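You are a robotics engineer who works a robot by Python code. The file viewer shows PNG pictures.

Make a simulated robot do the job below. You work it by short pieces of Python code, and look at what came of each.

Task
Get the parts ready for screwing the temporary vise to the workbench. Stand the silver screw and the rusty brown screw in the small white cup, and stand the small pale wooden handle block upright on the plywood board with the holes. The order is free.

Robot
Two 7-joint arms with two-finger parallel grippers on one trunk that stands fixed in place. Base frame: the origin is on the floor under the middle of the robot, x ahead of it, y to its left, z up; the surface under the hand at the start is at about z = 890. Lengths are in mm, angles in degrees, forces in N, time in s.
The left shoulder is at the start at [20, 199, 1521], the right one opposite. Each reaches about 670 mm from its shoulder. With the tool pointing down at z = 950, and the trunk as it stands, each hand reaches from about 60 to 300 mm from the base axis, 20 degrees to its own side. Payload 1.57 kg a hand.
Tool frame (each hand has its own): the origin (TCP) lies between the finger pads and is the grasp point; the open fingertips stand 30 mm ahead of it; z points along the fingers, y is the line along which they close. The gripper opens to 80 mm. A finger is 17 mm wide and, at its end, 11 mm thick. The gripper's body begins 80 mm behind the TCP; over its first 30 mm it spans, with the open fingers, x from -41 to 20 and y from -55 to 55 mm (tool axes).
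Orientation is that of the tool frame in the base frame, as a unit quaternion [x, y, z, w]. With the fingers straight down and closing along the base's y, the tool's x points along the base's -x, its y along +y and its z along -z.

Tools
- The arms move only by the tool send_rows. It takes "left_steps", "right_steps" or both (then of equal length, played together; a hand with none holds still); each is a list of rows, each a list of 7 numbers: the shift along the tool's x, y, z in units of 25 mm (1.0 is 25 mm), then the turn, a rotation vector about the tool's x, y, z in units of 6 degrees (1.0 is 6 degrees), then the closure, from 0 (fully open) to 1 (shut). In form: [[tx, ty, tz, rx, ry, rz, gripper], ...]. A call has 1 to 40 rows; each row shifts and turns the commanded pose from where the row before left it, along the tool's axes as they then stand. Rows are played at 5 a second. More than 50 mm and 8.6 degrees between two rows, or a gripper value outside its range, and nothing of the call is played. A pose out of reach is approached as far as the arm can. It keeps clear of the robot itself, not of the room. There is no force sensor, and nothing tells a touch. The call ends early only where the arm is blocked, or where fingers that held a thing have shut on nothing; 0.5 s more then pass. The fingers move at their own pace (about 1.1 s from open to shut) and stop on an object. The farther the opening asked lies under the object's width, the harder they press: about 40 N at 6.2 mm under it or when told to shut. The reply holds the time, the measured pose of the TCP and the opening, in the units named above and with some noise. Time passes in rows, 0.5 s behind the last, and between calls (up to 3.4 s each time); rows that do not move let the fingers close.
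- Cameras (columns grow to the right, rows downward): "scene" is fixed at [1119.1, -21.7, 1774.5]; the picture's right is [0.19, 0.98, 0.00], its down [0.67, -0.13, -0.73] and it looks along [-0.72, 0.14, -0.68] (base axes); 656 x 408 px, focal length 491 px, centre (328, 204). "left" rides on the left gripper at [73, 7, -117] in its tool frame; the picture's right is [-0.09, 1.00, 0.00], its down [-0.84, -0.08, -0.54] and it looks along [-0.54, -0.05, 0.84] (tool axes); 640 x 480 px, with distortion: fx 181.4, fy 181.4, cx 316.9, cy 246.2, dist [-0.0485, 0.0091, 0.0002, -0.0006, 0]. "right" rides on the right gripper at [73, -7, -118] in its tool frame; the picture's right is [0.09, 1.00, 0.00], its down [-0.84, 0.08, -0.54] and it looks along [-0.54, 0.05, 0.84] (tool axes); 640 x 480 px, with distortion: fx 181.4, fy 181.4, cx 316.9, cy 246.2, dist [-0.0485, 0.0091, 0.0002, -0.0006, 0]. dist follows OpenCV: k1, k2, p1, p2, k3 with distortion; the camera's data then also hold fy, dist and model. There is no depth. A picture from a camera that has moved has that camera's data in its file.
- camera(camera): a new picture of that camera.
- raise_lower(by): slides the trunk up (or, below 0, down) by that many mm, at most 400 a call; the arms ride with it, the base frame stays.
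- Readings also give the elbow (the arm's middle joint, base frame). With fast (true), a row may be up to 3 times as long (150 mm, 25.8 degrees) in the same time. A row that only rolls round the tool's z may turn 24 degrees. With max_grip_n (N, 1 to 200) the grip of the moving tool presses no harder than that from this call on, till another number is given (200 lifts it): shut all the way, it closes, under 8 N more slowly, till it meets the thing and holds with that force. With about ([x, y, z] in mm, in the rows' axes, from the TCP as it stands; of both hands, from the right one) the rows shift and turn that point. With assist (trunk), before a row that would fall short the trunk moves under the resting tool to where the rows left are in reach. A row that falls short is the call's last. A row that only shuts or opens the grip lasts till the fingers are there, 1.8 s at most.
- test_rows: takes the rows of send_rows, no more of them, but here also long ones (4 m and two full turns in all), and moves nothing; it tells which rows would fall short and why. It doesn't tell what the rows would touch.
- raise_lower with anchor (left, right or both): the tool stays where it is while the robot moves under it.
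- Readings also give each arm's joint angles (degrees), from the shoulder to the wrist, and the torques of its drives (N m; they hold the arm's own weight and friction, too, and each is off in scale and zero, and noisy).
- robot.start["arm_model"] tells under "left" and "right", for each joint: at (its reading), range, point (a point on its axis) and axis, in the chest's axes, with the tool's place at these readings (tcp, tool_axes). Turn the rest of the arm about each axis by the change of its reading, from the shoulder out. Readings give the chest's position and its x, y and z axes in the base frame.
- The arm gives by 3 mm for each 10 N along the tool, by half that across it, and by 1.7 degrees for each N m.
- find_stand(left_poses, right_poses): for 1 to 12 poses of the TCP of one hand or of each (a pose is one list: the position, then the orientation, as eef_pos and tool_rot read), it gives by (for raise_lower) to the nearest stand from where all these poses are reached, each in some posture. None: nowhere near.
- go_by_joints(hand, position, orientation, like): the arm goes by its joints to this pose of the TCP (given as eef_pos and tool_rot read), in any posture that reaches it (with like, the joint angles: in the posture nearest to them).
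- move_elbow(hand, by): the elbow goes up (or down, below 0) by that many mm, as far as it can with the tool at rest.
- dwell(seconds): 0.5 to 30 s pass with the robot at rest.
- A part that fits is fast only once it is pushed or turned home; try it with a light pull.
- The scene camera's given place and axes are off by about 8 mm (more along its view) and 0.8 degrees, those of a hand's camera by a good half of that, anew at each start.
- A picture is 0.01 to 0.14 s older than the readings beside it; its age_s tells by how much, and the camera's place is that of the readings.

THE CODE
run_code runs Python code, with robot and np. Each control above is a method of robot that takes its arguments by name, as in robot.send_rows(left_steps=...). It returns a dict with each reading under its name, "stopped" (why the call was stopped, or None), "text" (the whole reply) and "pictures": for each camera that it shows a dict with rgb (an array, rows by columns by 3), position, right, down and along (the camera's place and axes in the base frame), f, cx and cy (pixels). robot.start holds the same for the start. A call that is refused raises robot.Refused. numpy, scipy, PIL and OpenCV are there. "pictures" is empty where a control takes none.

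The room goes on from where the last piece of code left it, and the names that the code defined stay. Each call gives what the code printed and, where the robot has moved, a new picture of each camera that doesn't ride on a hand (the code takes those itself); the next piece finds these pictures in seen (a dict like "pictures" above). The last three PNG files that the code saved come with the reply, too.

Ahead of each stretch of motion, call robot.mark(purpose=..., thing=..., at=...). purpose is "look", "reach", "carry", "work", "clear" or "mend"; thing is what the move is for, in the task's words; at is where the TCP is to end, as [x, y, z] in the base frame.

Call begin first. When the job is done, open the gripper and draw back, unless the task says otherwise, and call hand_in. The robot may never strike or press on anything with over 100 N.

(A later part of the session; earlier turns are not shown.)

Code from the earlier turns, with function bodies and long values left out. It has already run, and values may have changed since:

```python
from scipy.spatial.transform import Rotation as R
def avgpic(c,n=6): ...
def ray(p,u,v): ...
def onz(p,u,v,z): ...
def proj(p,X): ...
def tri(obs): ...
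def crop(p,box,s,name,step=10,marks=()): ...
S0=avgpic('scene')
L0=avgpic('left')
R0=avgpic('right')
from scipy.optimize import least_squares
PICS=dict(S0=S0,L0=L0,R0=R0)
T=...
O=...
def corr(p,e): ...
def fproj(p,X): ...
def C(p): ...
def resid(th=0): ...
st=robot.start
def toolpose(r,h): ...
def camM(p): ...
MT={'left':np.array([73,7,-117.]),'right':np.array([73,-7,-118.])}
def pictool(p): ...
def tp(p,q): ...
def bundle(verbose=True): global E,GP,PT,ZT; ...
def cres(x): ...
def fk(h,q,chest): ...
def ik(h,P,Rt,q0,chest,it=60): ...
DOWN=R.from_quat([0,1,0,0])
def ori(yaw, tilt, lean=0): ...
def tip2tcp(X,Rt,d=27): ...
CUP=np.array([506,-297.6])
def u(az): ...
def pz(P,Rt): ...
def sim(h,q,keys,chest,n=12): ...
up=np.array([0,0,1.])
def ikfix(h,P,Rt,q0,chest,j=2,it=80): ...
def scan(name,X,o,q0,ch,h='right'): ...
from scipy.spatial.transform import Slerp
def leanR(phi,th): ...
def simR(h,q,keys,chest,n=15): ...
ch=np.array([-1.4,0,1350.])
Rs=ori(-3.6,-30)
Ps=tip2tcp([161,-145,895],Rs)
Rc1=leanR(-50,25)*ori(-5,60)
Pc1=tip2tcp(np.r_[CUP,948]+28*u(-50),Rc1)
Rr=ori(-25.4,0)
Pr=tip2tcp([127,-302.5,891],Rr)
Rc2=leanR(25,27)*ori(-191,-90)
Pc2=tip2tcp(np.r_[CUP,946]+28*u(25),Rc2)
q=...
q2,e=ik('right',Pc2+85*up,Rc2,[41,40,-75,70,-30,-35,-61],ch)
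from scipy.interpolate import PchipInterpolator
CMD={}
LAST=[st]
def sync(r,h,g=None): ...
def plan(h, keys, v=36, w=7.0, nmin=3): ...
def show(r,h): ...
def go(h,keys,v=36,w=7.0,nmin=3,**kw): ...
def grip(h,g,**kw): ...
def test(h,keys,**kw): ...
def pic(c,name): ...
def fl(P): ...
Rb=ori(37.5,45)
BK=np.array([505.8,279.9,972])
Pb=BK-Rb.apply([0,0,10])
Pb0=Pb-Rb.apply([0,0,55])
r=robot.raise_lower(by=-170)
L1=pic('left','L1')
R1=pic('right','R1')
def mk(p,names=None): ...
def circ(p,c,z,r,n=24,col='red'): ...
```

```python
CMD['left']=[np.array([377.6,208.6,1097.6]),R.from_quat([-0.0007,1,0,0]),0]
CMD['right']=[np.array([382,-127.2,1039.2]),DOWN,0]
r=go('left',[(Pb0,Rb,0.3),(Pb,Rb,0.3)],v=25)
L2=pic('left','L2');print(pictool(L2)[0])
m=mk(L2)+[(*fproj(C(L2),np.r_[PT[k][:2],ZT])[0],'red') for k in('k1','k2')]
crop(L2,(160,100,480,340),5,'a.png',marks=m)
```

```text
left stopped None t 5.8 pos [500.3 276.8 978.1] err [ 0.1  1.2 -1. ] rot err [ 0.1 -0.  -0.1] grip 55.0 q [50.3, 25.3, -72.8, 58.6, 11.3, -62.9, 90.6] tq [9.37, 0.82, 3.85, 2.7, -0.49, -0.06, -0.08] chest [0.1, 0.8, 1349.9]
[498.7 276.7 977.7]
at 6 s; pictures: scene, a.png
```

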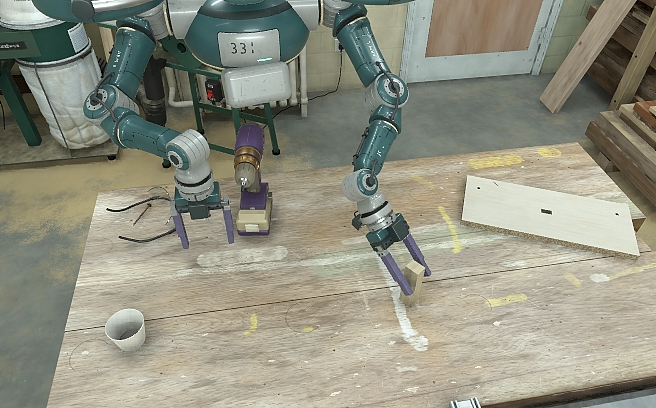

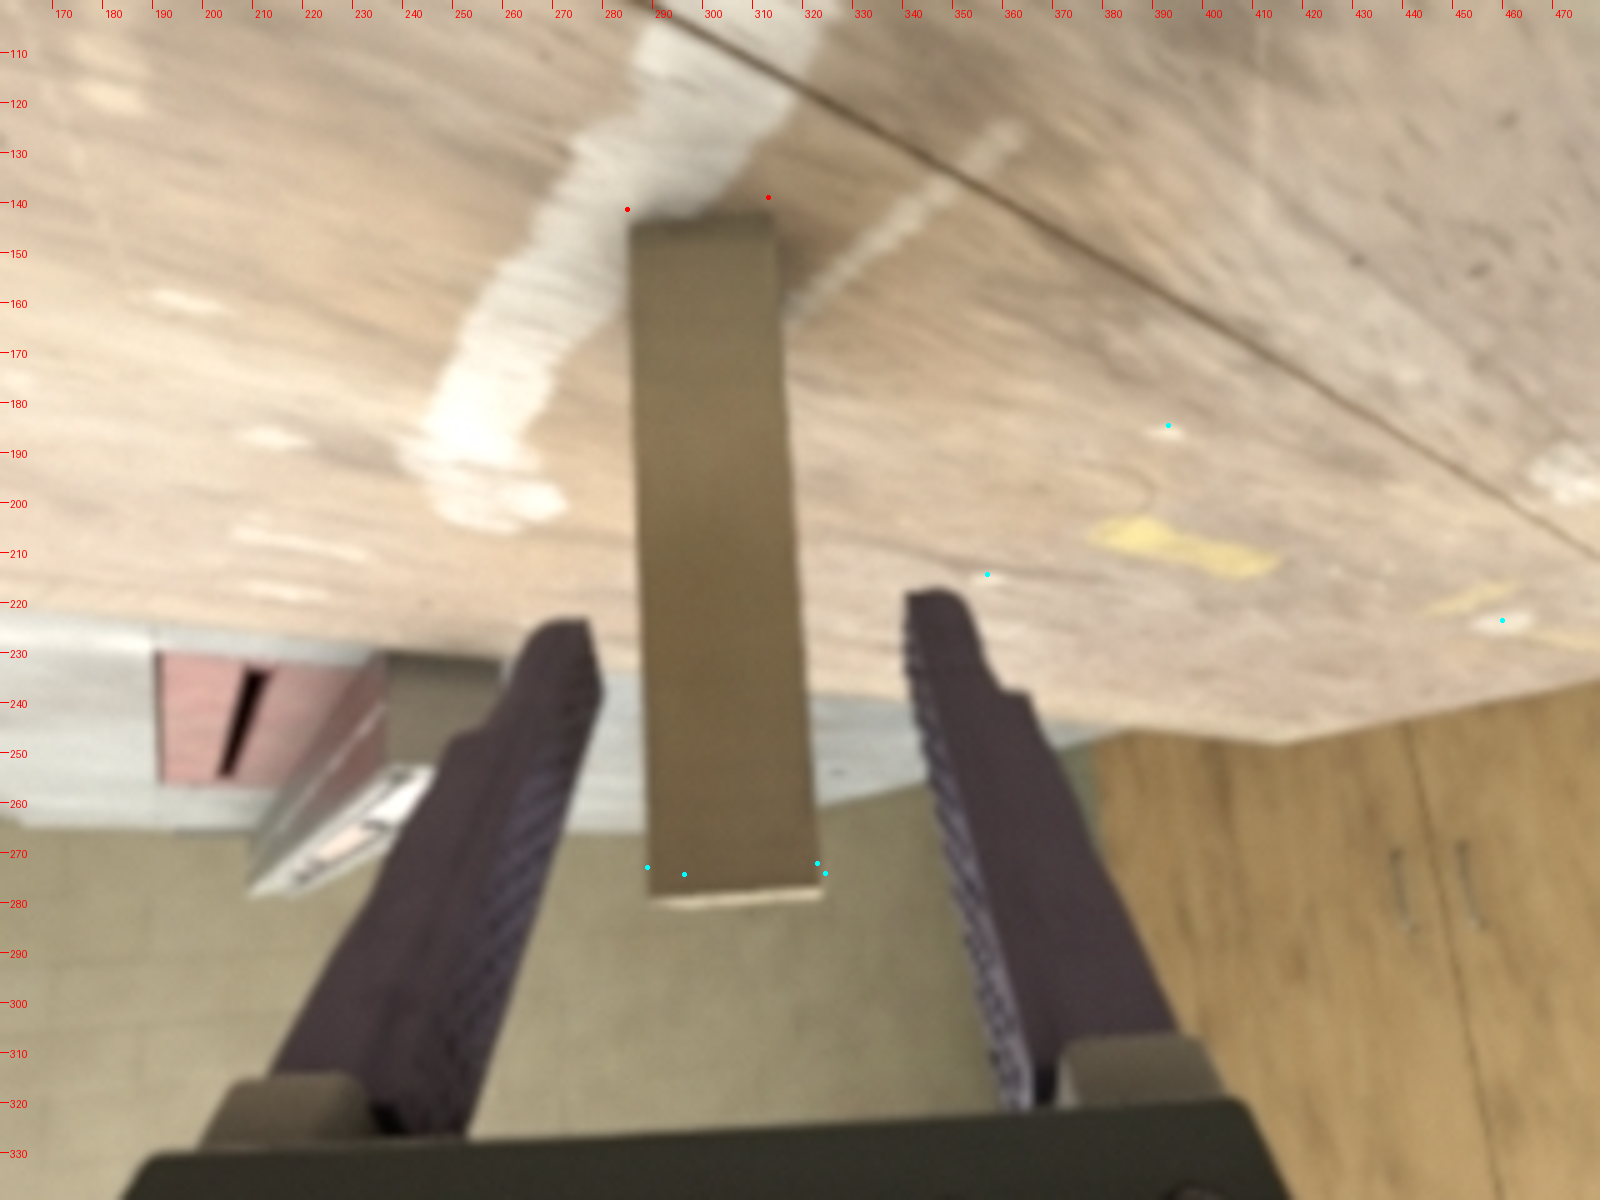

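```python
def px(box,s,x,y): return (box[0]+x/s-.5,box[1]+y/s-.5)
def setpose(p,P,Rt=None):
    t,R_=pictool(p);p['position']=np.array(P)+R_.apply(MT[p['cam']])
setpose(L1,[377.6,208.6,1097.7]);setpose(R1,[381.9,-127.2,1039.2]);setpose(L2,[499.8,276.2,978.4])
setpose(L0,[377.5,208.6,1267.7]);setpose(R0,[382,-127.3,1209.1])
KN=[]
for k,uvs in(('L0',[(263.8,224.3),(267.7,238.8),(354.5,216.7),(353.8,231.8)]),('R0',[(266.8,208.9),(267.5,225),(361.8,217.8),(358.2,233.5)])):
    for q,uv in zip([(7.5,-40,30),(-7.5,-40,30),(7.5,40,30),(-7.5,40,30)],uvs): KN.append((k,tp(PICS[k],q),uv,0.6))
for k,uvs in(('L0',[(350.4,141.9),(398.8,137.4)]),('R0',[(168.2,185.4),(219.8,180.2)])):
    for q,uv in zip([(-7.5,-44.5,30),(-7.5,44.5,30)],uvs): KN.append(('S0',tp(PICS[k],q),uv,0.7))
def add(k,box,s,**kw):
    for n,xy in kw.items(): (T if n in T else O).setdefault(n,{})[k]=px(box,s,*xy)
add('L1',(160,0),4,d2=(525,416),d3=(1088,340),w11=(1384,99),w6=(1020,930),w7=(1044,1068),w8=(1588,923),b2=(1322,484),k2=(770,1103))
add('R1',(40,0),4,d1=(1060,237),d15=(749,96),w5=(506,1006),w12=(1016,1042),bit=(1878,888))
add('L2',(160,100),5,w6=(1167,433),w7=(988,579),w8=(1501,623),k1=(822,887),k2=(649,898))
O['kb1']={'L2':px((160,100),5,772,210)};O['kb2']={'L2':px((160,100),5,628,222)}
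del O['kb1'];T['kb2']=O.pop('kb2');T['kb2']['L1']=px((160,0),4,736,957);T['kb2']['R0']=(450,229)
bundle();resid(0.7)
t,Rt=pictool(L2)
print(Rt.inv().apply(np.array([PT[k] for k in('k1','k2','k3','k4','kb2')])-t))
```

```text
rms 0.6913673990734723 max 2.605675745230331 ZT 890.3929292380986 0.496620631657508
scene [0.89, -13.19, 22.87, -0.21, 0.2, -1.07] [1.65, 1.83, 1.17, 0.1, 0.08, 0.05]
left [5.29, -2.65, -2.64, -0.44, 0.43, -0.06] [0.27, 0.3, 0.46, 0.06, 0.04, 0.05]
right [0.79, 2.57, 5.86, -0.17, 0.67, -0.05] [0.2, 0.28, 0.48, 0.06, 0.04, 0.05]
d1 [ 248.5 -150.   890.4]
d2 [266.  188.  890.4]
d3 [258.9 388.1 890.4]
w4 [ 189.6 -308.2  890.4]
w5 [ 520.4 -383.   890.4]
w6 [498.  410.  890.4]
w7 [593.8 443.8 890.4]
w8 [520.  727.2 890.4]
w9 [166.1 476.7 890.4]
w10 [188.8 499.1 890.4]
w11 [207.4 466.2 890.4]
w12 [ 518.8 -152.8  890.4]
d13 [ 160.2 -334.3  890.4]
d15 [ 229.7 -228.6  890.4]
d16 [ 147.3 -171.1  890.4]
kb2 [501.7 260.3 890.4]
b1 [144.6 555.7 907.1]
b2 [307.5 474.9 909. ]
b3 [488.  841.2 910.3]
b4 [325.7 921.4 910. ]
h1 [201.6 563.9 908.6]
h2 [352.8 872.2 909.6]
h3 [314.8 699.5 908.7]
k1 [ 487.4  279.5 1003.1]
k2 [ 501.6  259.8 1002.9]
k3 [ 525.5  278.5 1000.6]
k4 [ 510.2  297.6 1002.2]
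bit [ 336.2  -50.1 1089. ]
gl1 [ 242.3 -345.5  920.6]
rt [ 181.7 -326.9  892.8]
sh [ 179.1 -144.8  897.4]
[[  19.8   33.   -89.1]
 [  19.6   18.2  -89. ]
 [  19.2   39.   -80.7]
 [  18.9   39.4  -98.9]
 [  21.     6.3 -108.7]]
k2 {'S0': [0.2, -0.7], 'L0': [-0.4, -0.4], 'R0': [0.3, 0.9], 'L1': [-0.5, 0.8], 'L2': [0.1, -0.4]}
[[-11.9  10.2 -23. ]
 [-11.2 -14.1 -23.4]
 [-31.1 -13.9  -0.3]
 [-31.8  10.6  -1.8]
 [ 67.9 -13.8  56.5]]
at 6 s; pictures: none, as the robot has not moved
```

```python
Pb=Pb+Rb.apply([0,-1.8,0])
r=robot.send_rows(left_steps=[[0,-1.8/25,0,0,0,0,0.5],[0,0,0,0,0,0,1]],max_grip_n=20)
CMD['left']=[Pb,Rb,1.0];show(r,'left')
L3=pic('left','L3');print(pictool(L3)[0]);crop(L3,(160,100,480,340),5,'a.png',marks=mk(L3))
Pp=Pb+np.array([268-506,600-279,18.2])
test('left',[(Pb+[-3,4,30],Rb,1),((Pb+Pp)/2+50*up,Rb,1),(Pp+[3,-4,28],Rb,1),(Pp,Rb,1)])
```

```text
left stopped None t 7.5 pos [501.4 275.3 977.5] err [ 0.1  1.1 -1.6] rot err [ 0.1 -0.  -0.1] grip 24.7 q [50.5, 24.7, -72.8, 57.9, 11.2, -62.9, 90.5] tq [9.36, 1.01, 3.87, 2.78, -0.65, 0.06, -0.06] chest [0.1, 0.8, 1349.9]
[500.3 274.3 979.3]
every row is in reach
at 8 s; pictures: scene, a.png
```

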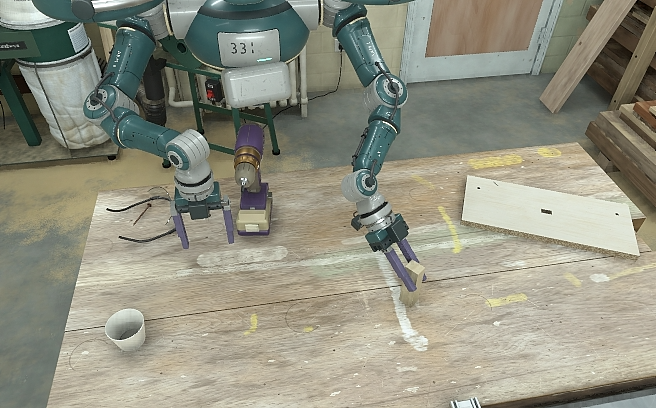

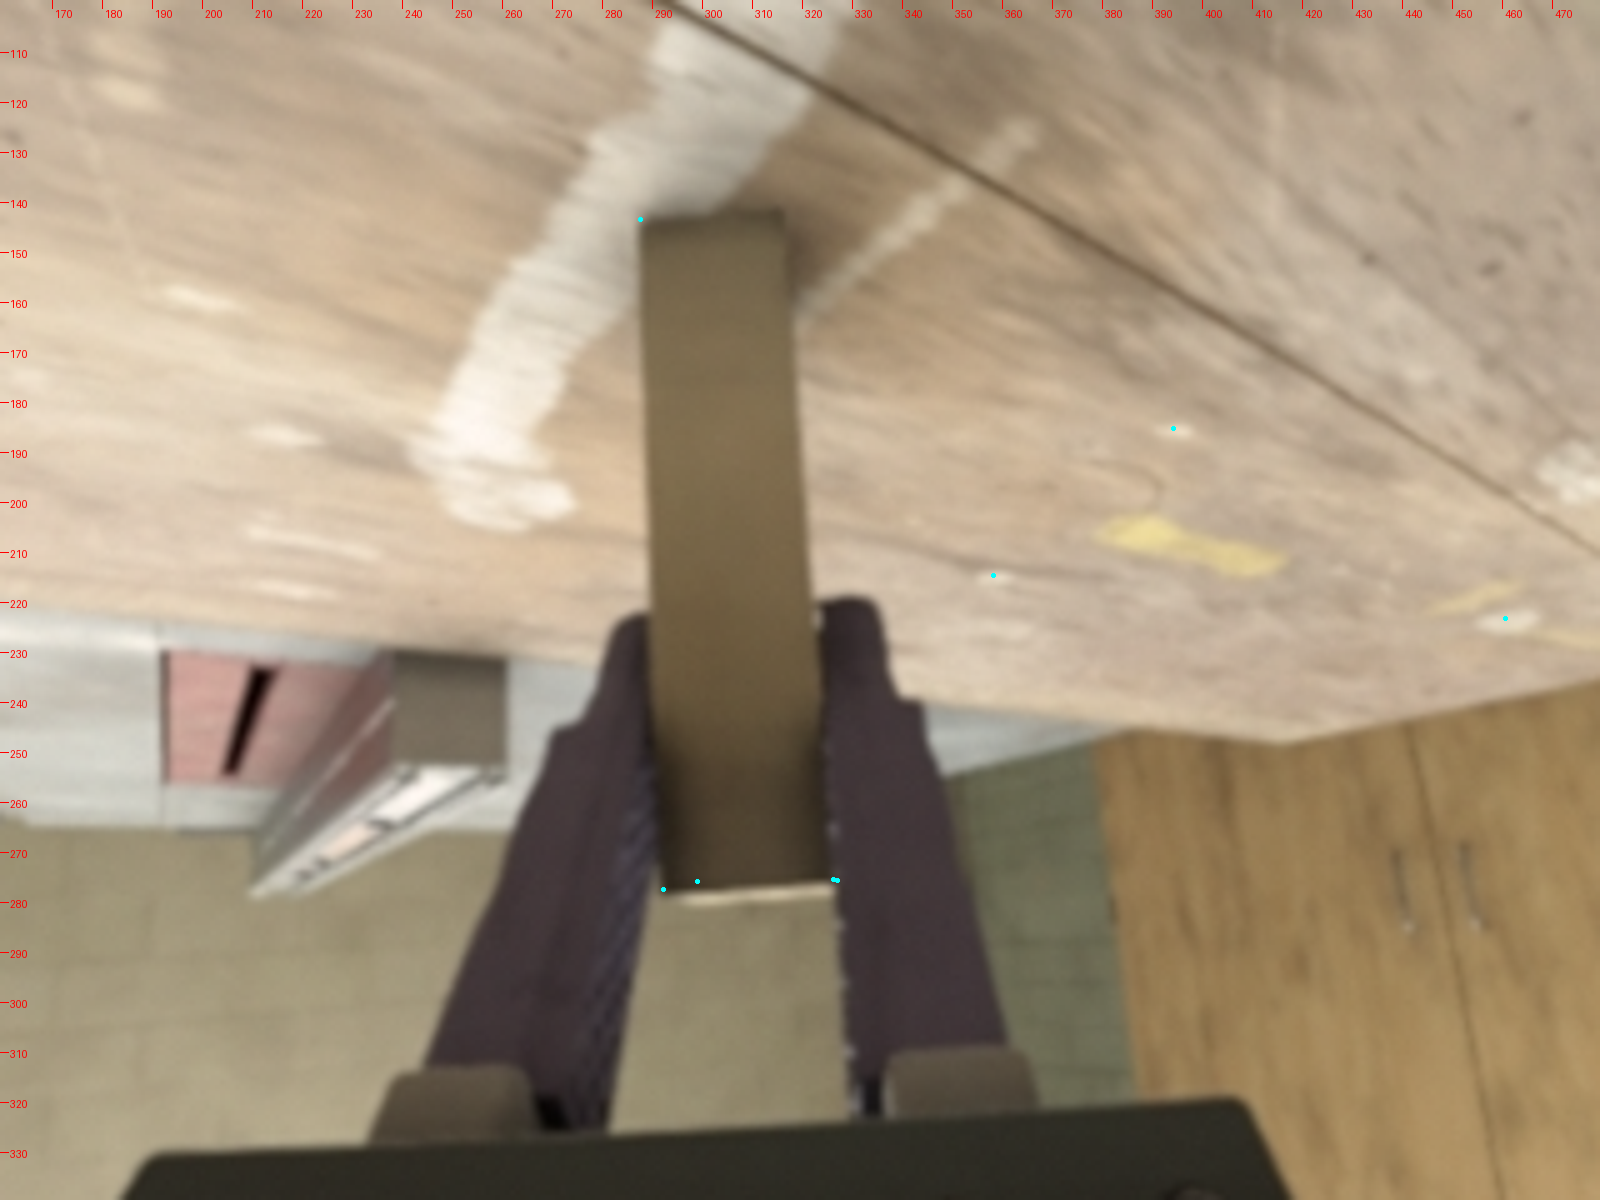

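```python
def go2(h,keys,soft,v=36,w=7.0,dry=False,**kw):
    # as go, but the last stretch (vector soft, from the end backwards) is run slowly
    soft=np.array(soft,float);Pe,Re,g=keys[-1]
    rows=plan(h,list(keys[:-1])+[(Pe+soft,Re,g)],v,w)
    for f in(.5,.33,.17): rows.append([float(x) for x in np.r_[Re.inv().apply(-soft*f)/25,0,0,0,g]])
    if dry: print(len(rows),robot.test_rows(**{h+'_steps':rows})['text']);return
    r=robot.send_rows(**{h+'_steps':rows},**kw)
    CMD[h]=[np.array(Pe,float),Re,g];LAST[0]=r;show(r,h)
    if r['stopped']: print(r['text'])
    return r
robot.mark(purpose='carry',thing='small pale wooden handle block',at=fl(Pp))
r=go2('left',[(Pb+[-5,6,25],Rb,1),((Pb+Pp)/2+52*up,Rb,1),(Pp+[12,-16,28],Rb,1),(Pp,Rb,1)],8*up)
L4=pic('left','L4');print(pictool(L4)[0]);crop(L4,(0,0,640,340),3,'a.png',marks=mk(L4,['b1','b2','b3','b4','h1','h2','h3','w8']))
crop(L4,(160,100,480,340),5,'b.png')
```

```text
left stopped None t 11.2 pos [265.1 594.9 996.9] err [ 1.8 -0.3 -0.4] rot err [0.  0.1 0.1] grip 24.6 q [24.8, 89.1, -83.0, 78.3, -22.3, -16.0, 142.7] tq [2.92, 7.49, 3.81, -0.54, -0.18, -0.6, -0.04] chest [0.1, 0.7, 1350.4]
[263.1 594.9 999. ]
at 11 s; pictures: scene, a.png, b.png
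```

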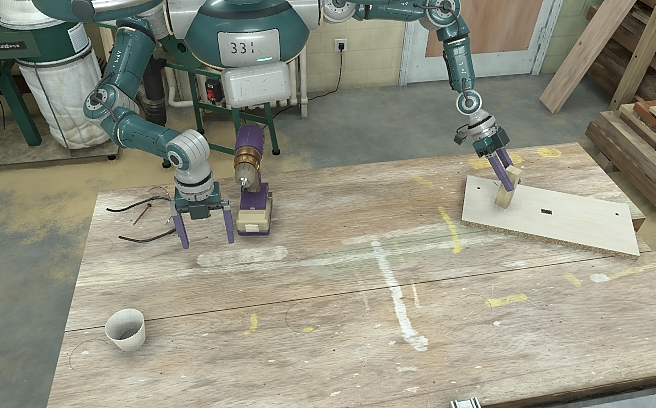

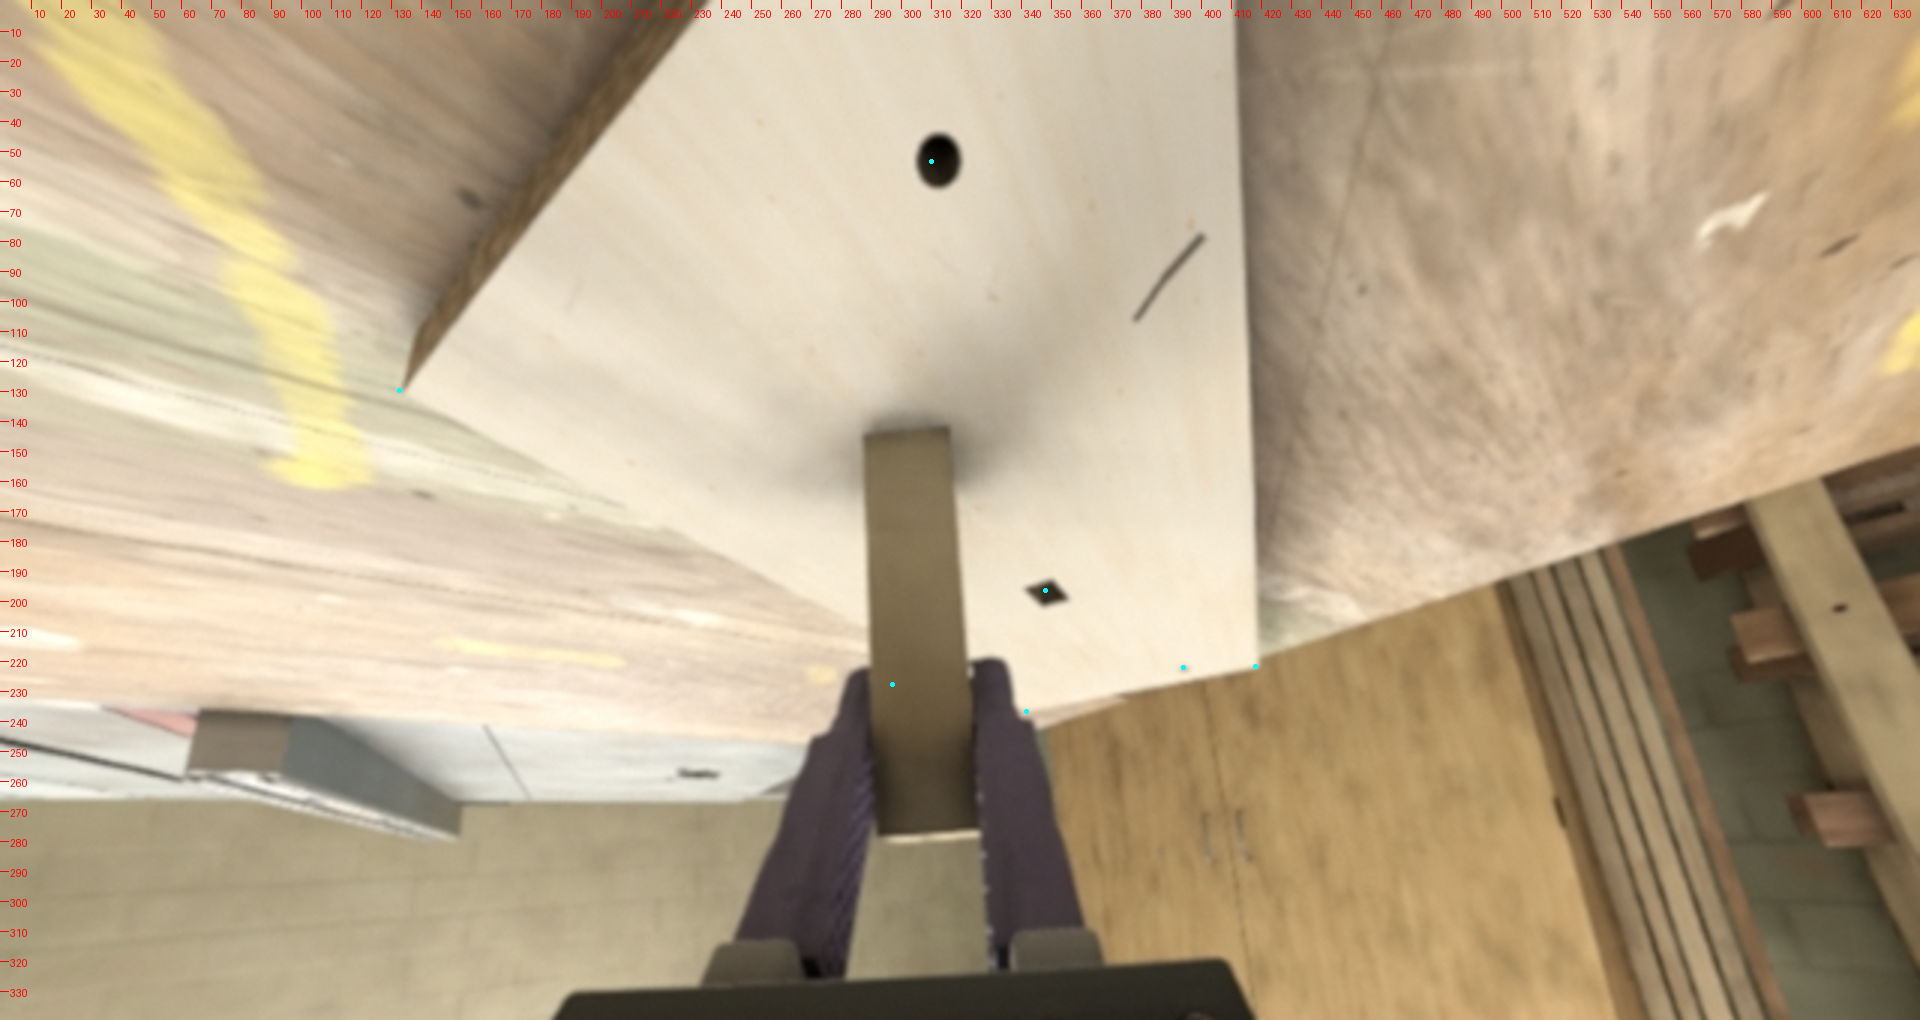

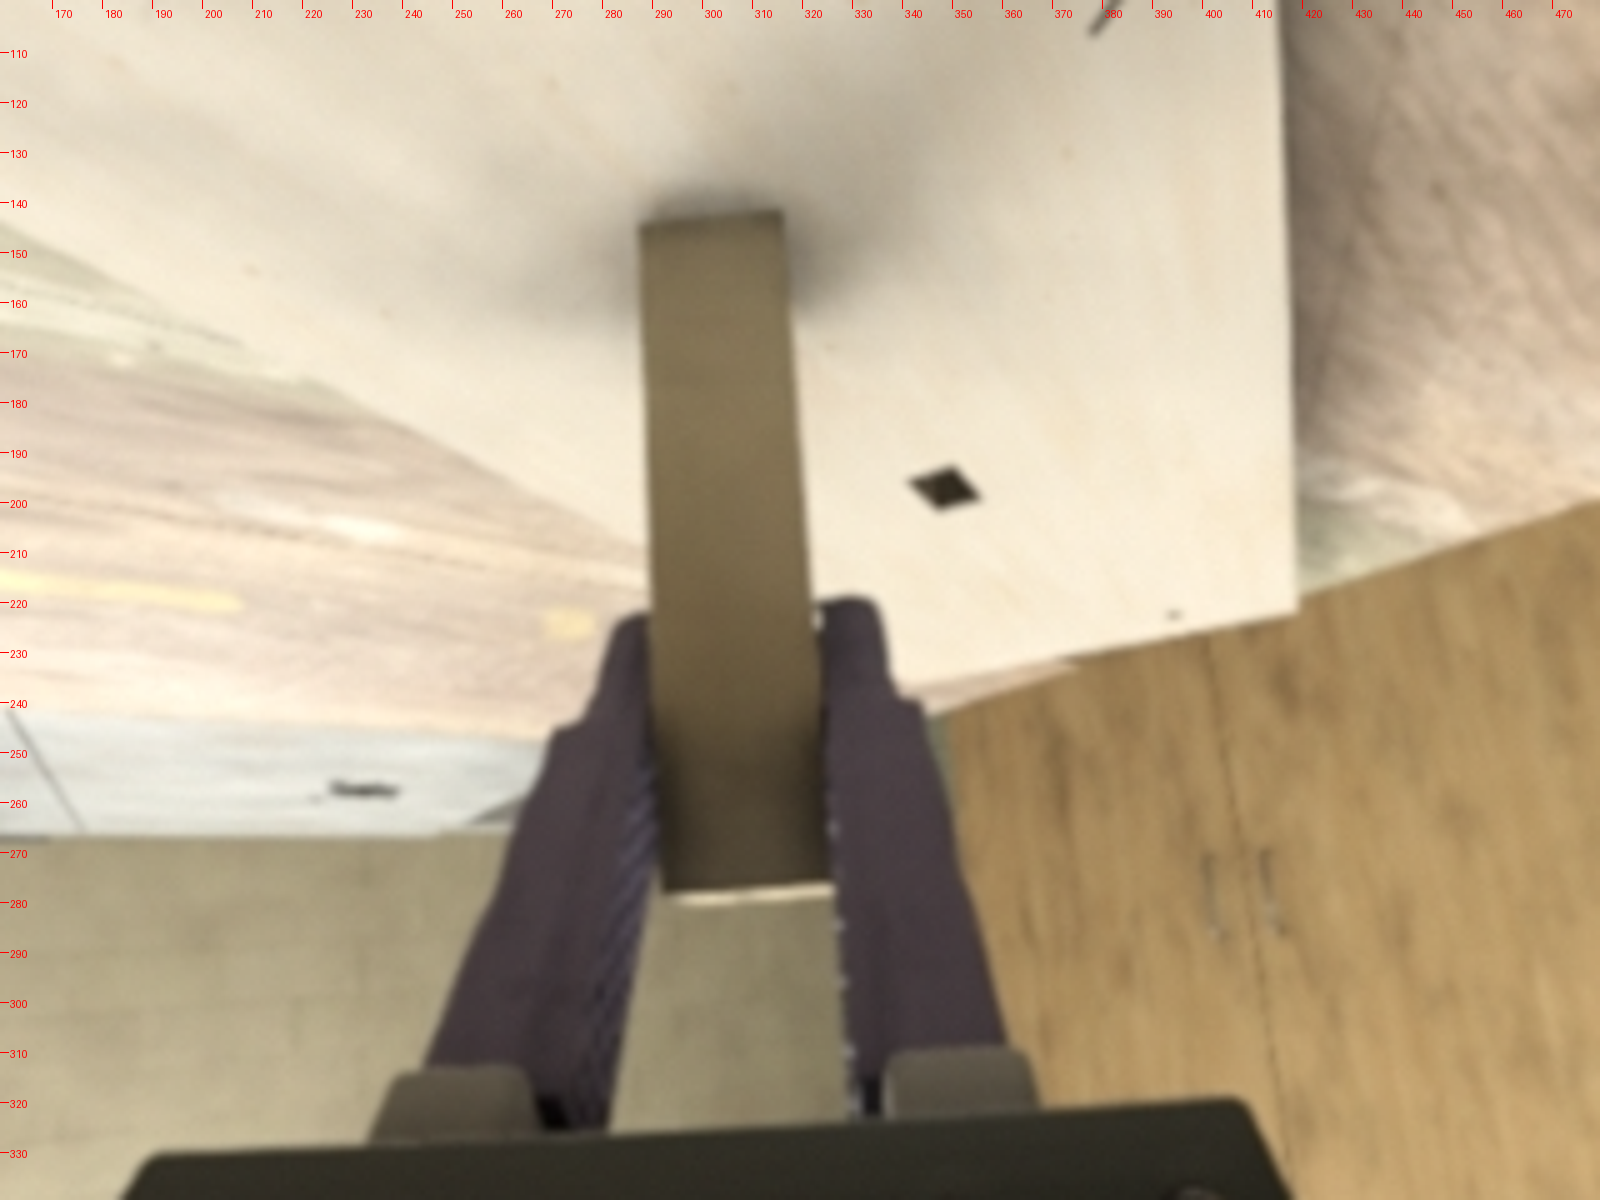

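```python
Pp=Pp-1.2*up
Pend=Pp-Rb.apply([0,0,110])+10*up
robot.mark(purpose='clear',thing='small pale wooden handle block',at=fl(Pend))
rows=[[float(x) for x in np.r_[Rb.inv().apply(-1.2*up)/25,0,0,0,1]],[0,0,0,0,0,0,0.3]]
CMD['left']=[Pp,Rb,0.3]
rows+=plan('left',[(Pend,Rb,0.0)],v=28)
print(robot.test_rows(left_steps=rows)['text'])
r=robot.send_rows(left_steps=rows);CMD['left']=[Pend,Rb,0];show(r,'left');LAST[0]=r
L5=pic('left','L5');crop(L5,(160,100,480,340),4,'a.png')
print(r['right_eef_pos'],r['right_joint angles'])
cS=C(S0);print(onz(cS,209.9,196.3,ZT+1),PT['sh'])
```

```text
every row is in reach
left stopped None t 15.1 pos [ 202.5  547.  1082.8] err [ 0.9 -0.8 -1.1] rot err [0.2 0.2 0.4] grip 78.8 q [50.1, 117.9, -101.9, 115.4, -3.0, -23.9, 115.7] tq [0.4, 4.64, 4.44, 0.59, -0.31, -0.16, -0.06] chest [0.1, 0.8, 1349.6]
[382.0, -128.0, 1039.2] [58.6, 25.1, -64.7, 81.7, -119.6, 95.5, -131.3]
[ 104.2 -139.9  891.4] [ 179.1 -144.8  897.4]
at 15 s; pictures: scene, a.png
```

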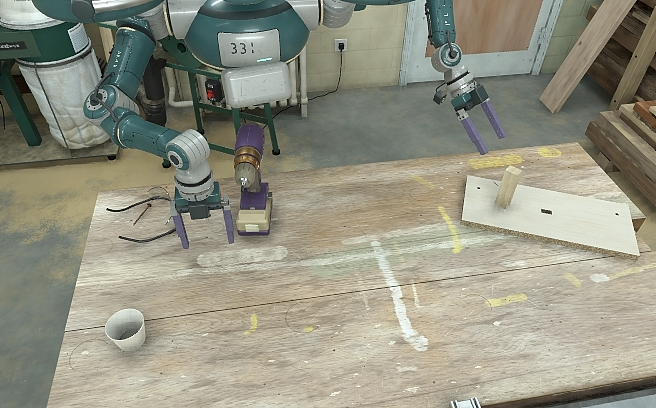

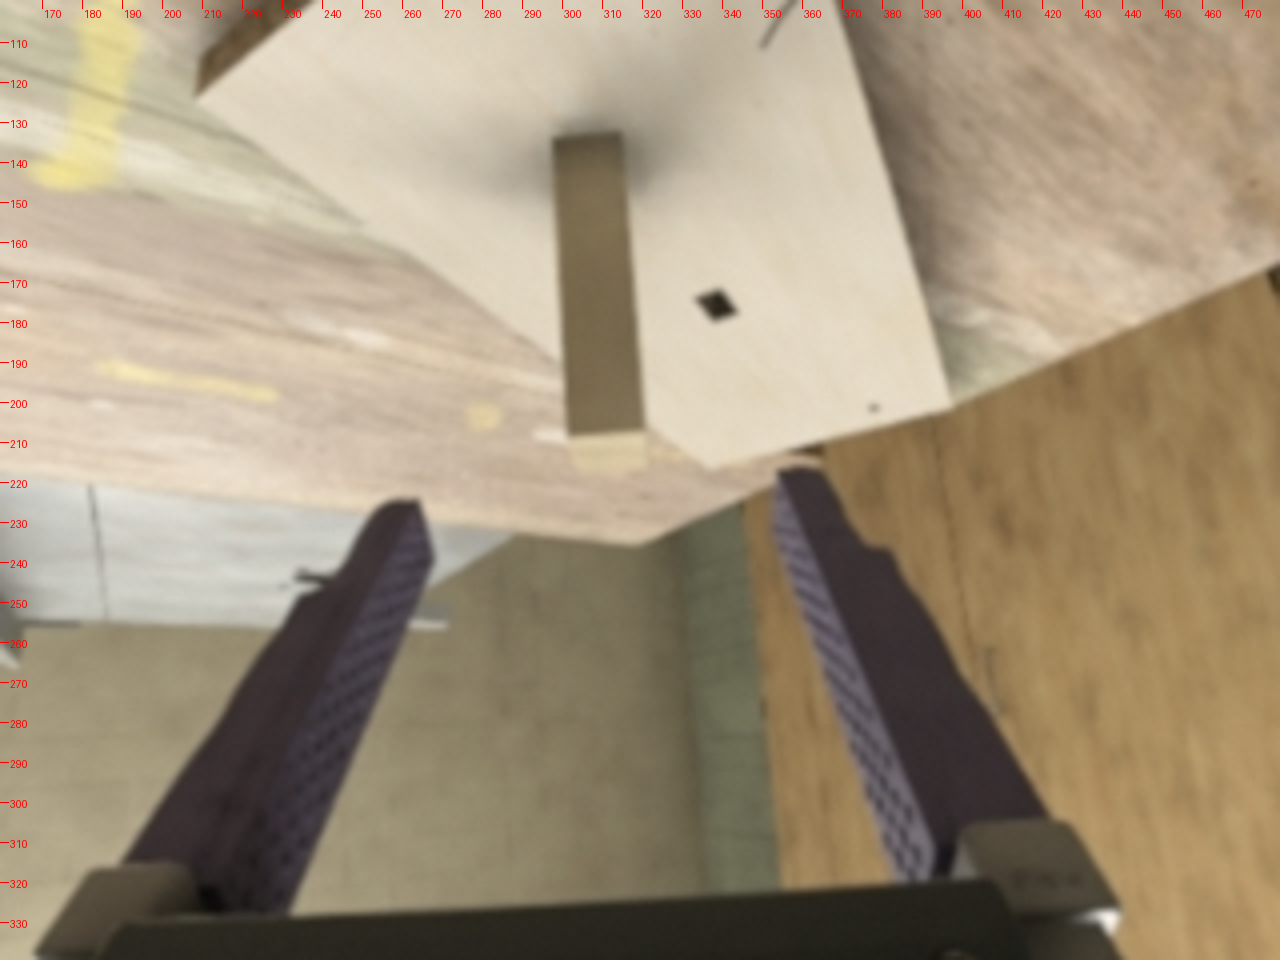

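```python
Rs=ori(-3.7,-30);Ps=np.array([165,-143.9,ZT+0.7])-Rs.apply([-8,0,30]);Ps0=Ps+np.array([12,-1,28])
robot.mark(purpose='reach',thing='silver screw',at=fl(Ps))
keys=[(np.array([318,-152,1010]),ori(-1,-10),0.6),(Ps0,Rs,0.72)]
test('right',keys+[(Ps,Rs,0.72)])
r=go('right',keys,v=30)
R2=pic('right','R2');print(pictool(R2)[0])
crop(R2,(0,0,640,340),3,'a.png',marks=mk(R2))
crop(R2,(240,110,400,270),8,'b.png',marks=mk(R2)+[(*fproj(C(R2),[104.2,-139.9,891.4])[0],'red')])
```

```text
every row is in reach
right stopped None t 17.6 pos [ 184.9 -145.4  948.9] err [-0.2  0.  -0.2] rot err [-0.2  0.1 -0.1] grip 23.2 q [37.0, 35.3, -70.1, 94.6, -107.2, 95.8, -121.6] tq [6.26, 0.3, 1.48, 1.69, 0.19, 0.35, 0.05] chest [0.1, 0.8, 1349.6]
[ 186.4 -143.2  949.8]
at 18 s; pictures: scene, a.png, b.png
```

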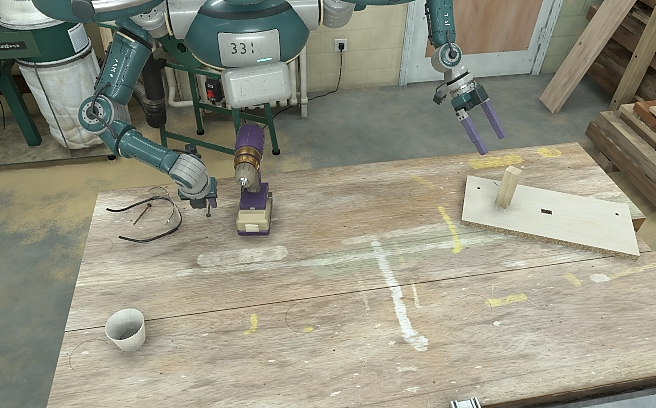

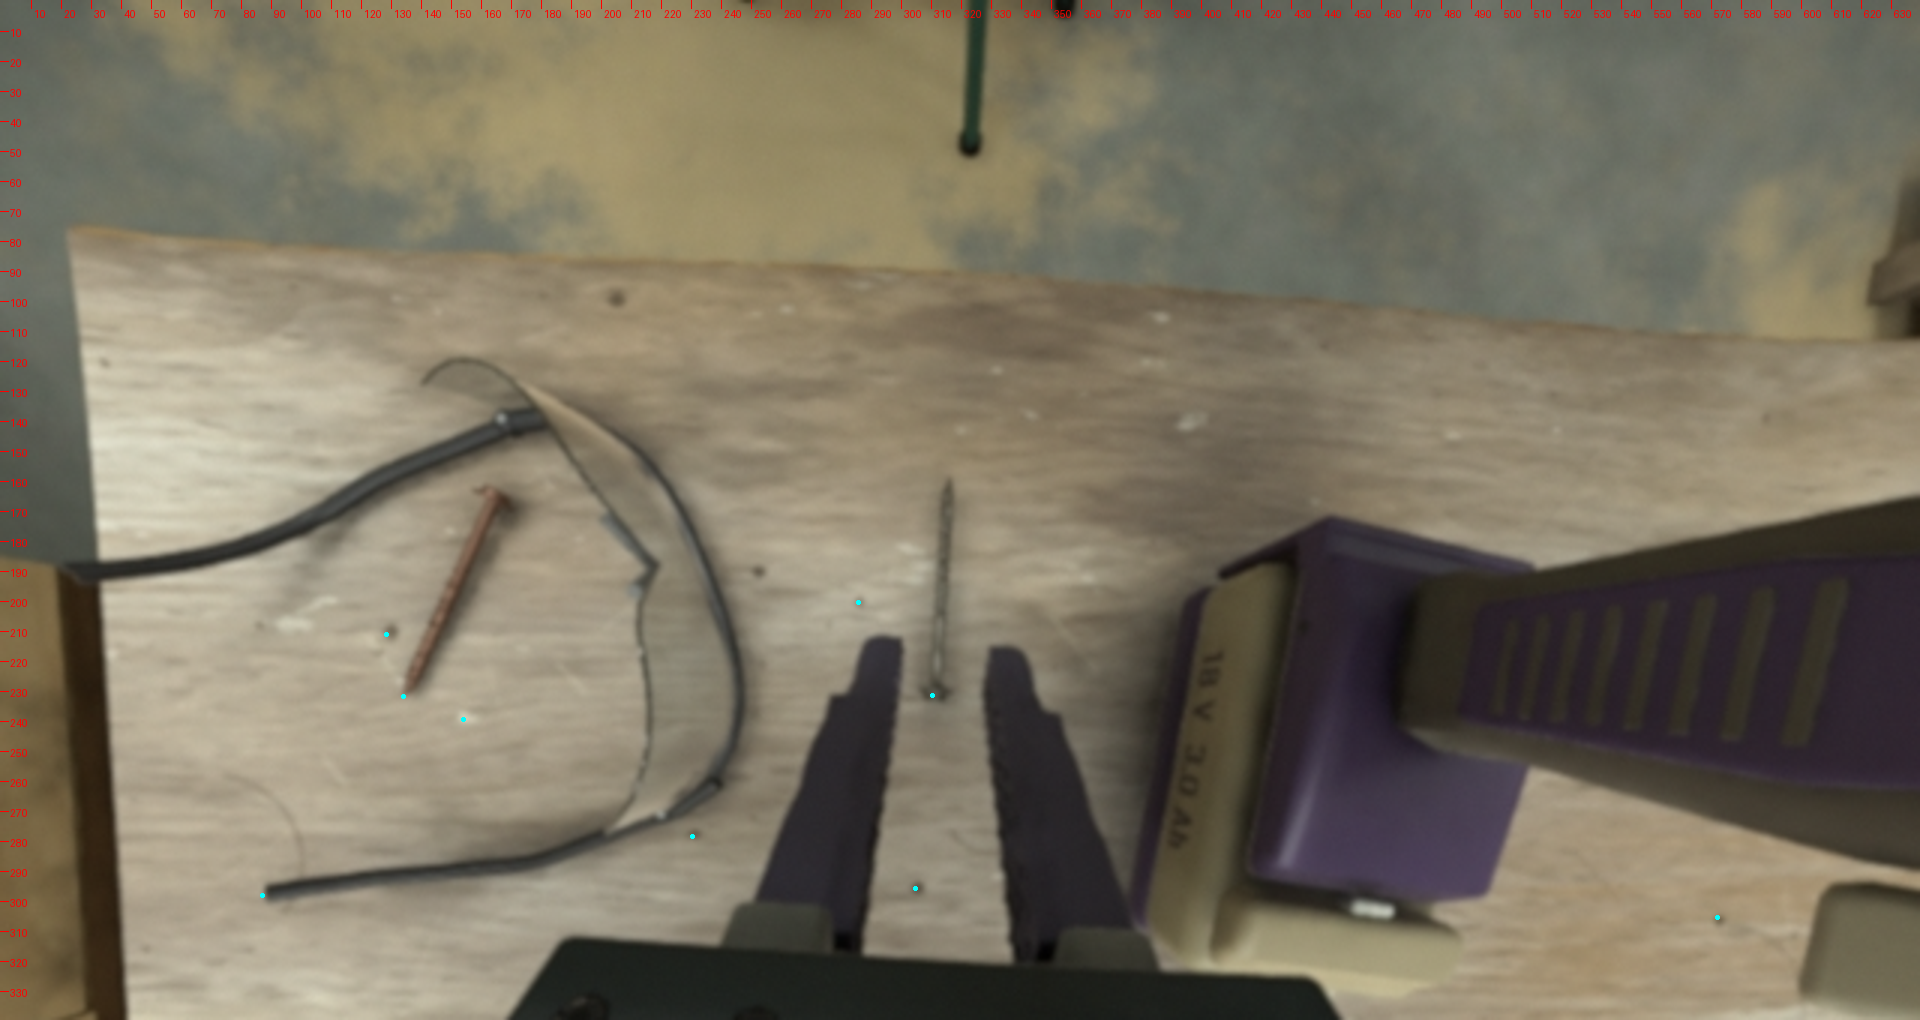

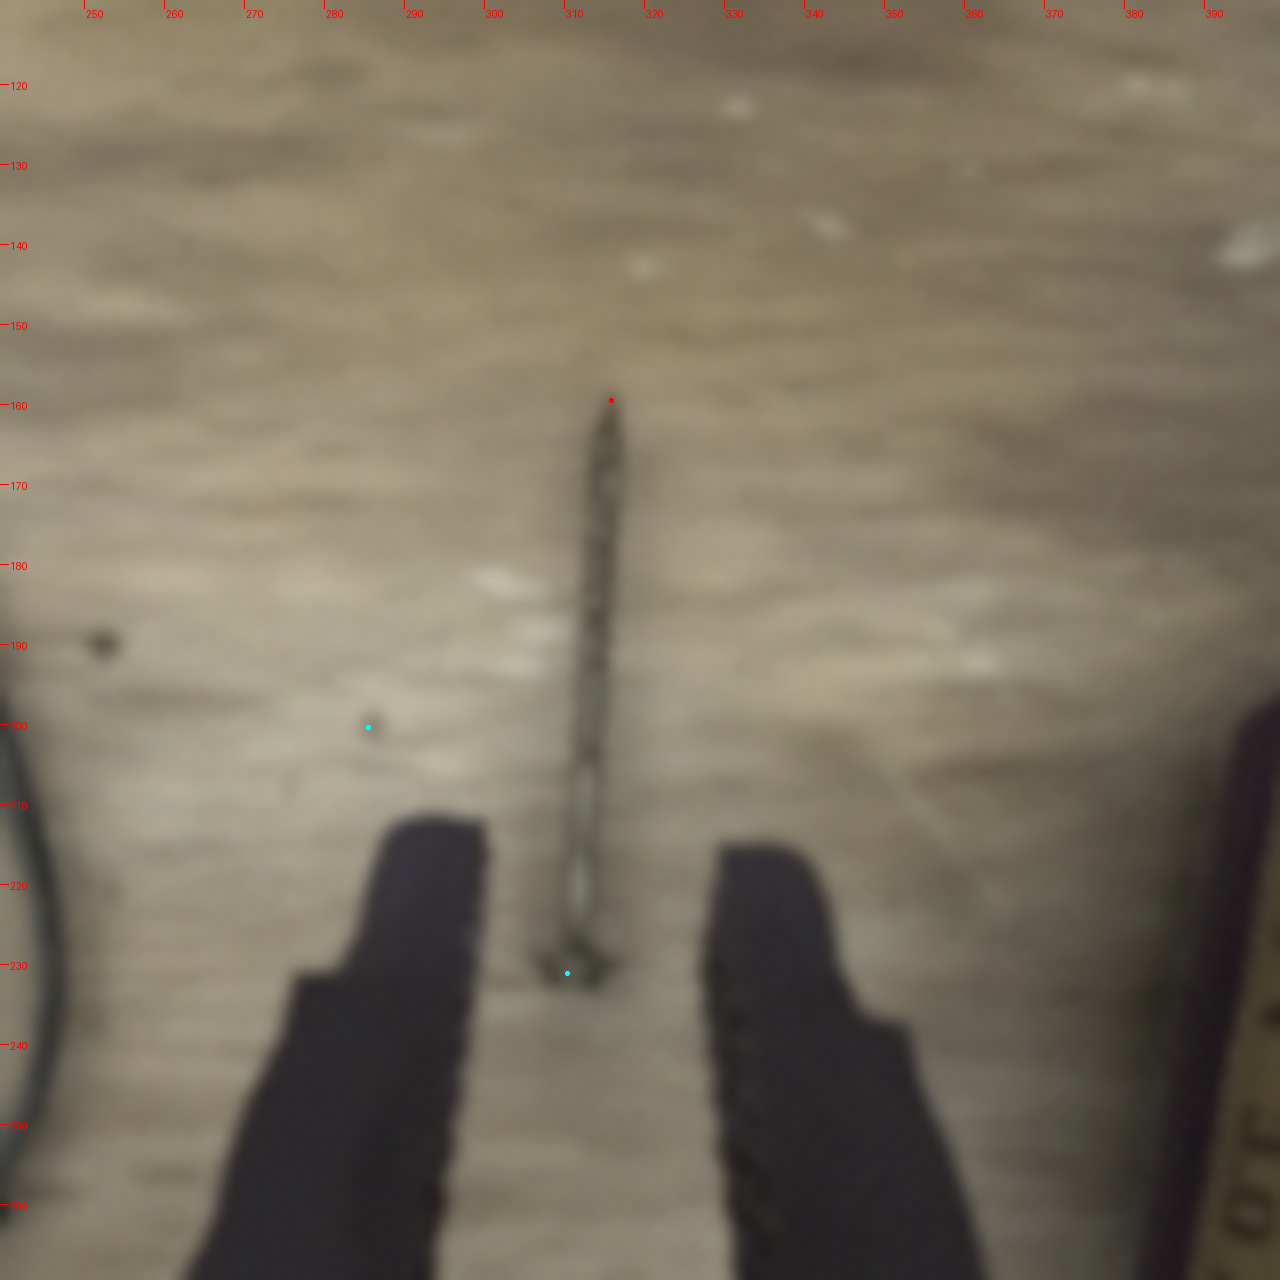

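```python
setpose(R2,[185.4,-144.7,949.2])
add('R2',(0,0),3,d13=(390,632),w4=(466,718),d15=(695,834),d1=(918,887),d2=(1719,919),gl1=(264,893),rt=(407,694))
add('R2',(240,110),8,d16=(371,726),sh=(571,975))
O['stip']={'S0':(209.9,196.3),'R2':px((240,110),8,613,392)}
O['rh']={'S0':(148.6,204.4),'L0':(39,44),'R2':px((0,0),3,496,494)}
O['lens']={'S0':(147,191),'R2':px((0,0),3,422,384)}
T['d14']={'S0':(183.8,207.8),'R2':px((240,110),8,102,644)}
T['d20']={'S0':(165.7,186.3),'R2':px((0,0),3,616,298)}
T['w21']={'S0':(229.3,202.8),'R2':px((240,110),8,980,661)}
T['w22']={'S0':(215.8,185.7),'R2':px((240,110),8,738,106)}
bundle(False);resid(0.7)
for n in('sh','stip','rh','rt','lens'):print(n,PT[n])
def locate(k):
    p=PICS[k];c=C(p)
    def f(x):
        q=dict(c);q['position']=c['position']+x
        return np.concatenate([fproj(q,PT[n])[0]-o[k] for n,o in T.items() if k in o])
    s=least_squares(f,np.zeros(3));return pictool(p)[0]+s.x
print(locate('R2'))
crop(R2,(100,110,260,250),8,'a.png',marks=mk(R2))
```

```text
rms 0.7053833932840978 max 3.4186833887366674 ZT 890.0782859152399 0.40755544876669825
scene [1.41, -12.92, 20.55, -0.17, 0.16, -1.07] [1.44, 1.63, 0.86, 0.08, 0.07, 0.04]
left [5.36, -2.28, -3.75, -0.37, 0.4, -0.07] [0.28, 0.26, 0.32, 0.05, 0.04, 0.04]
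right [0.83, 3.0, 4.72, -0.09, 0.62, -0.11] [0.2, 0.21, 0.32, 0.04, 0.03, 0.03]
kb2 {'L2': [0.4, -0.0], 'L1': [-0.8, 0.5], 'R0': [-0.5, -0.0]}
k2 {'S0': [0.1, -0.8], 'L0': [-0.4, -0.2], 'R0': [0.2, 1.2], 'L1': [-0.6, 0.8], 'L2': [0.2, -0.4]}
sh [ 178.2 -145.8  897.8]
stip [ 100.9 -141.3  889.3]
rh [ 112.  -296.   892.7]
rt [ 180.2 -328.5  892.2]
lens [  91.6 -295.   921.9]
[ 185.4 -144.6  949.3]
at 18 s; pictures: a.png
```

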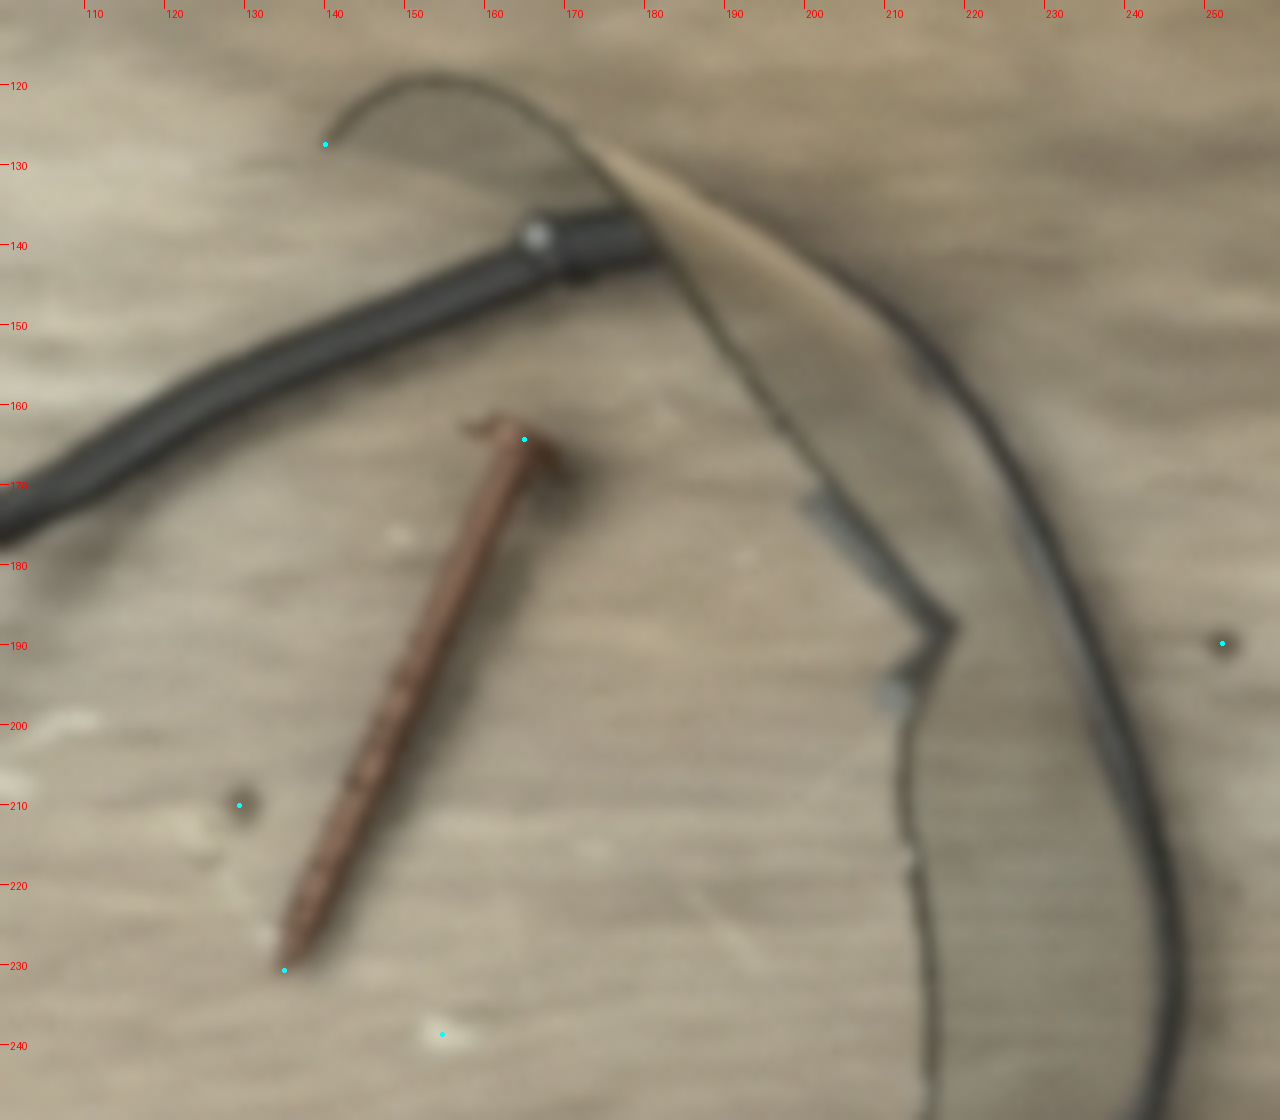

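```python
Rs=ori(-3.4,-30);Ps=np.array([164.5,-145.4,890.7])-Rs.apply([-8,0,30])
r=go('right',[(Ps,Rs,0.72)],v=15)
R3=pic('right','R3');print(pictool(R3)[0],Ps);setpose(R3,Ps)
crop(R3,(0,0,640,340),3,'a.png',marks=mk(R3))
crop(R3,(240,120,400,280),8,'b.png',marks=mk(R3))
```

```text
right stopped None t 19.0 pos [ 173.2 -146.4  922.4] err [ 0.6 -0.5  1.7] rot err [-0.2  0.   0. ] grip 23.2 q [32.8, 34.0, -70.5, 91.1, -111.4, 92.5, -124.5] tq [5.63, 0.33, 1.29, 1.87, 0.17, 0.29, 0.11] chest [0.1, 0.8, 1350.1]
[ 172.5 -144.5  922.1] [ 172.6 -145.9  920.7]
at 19 s; pictures: scene, a.png, b.png
```

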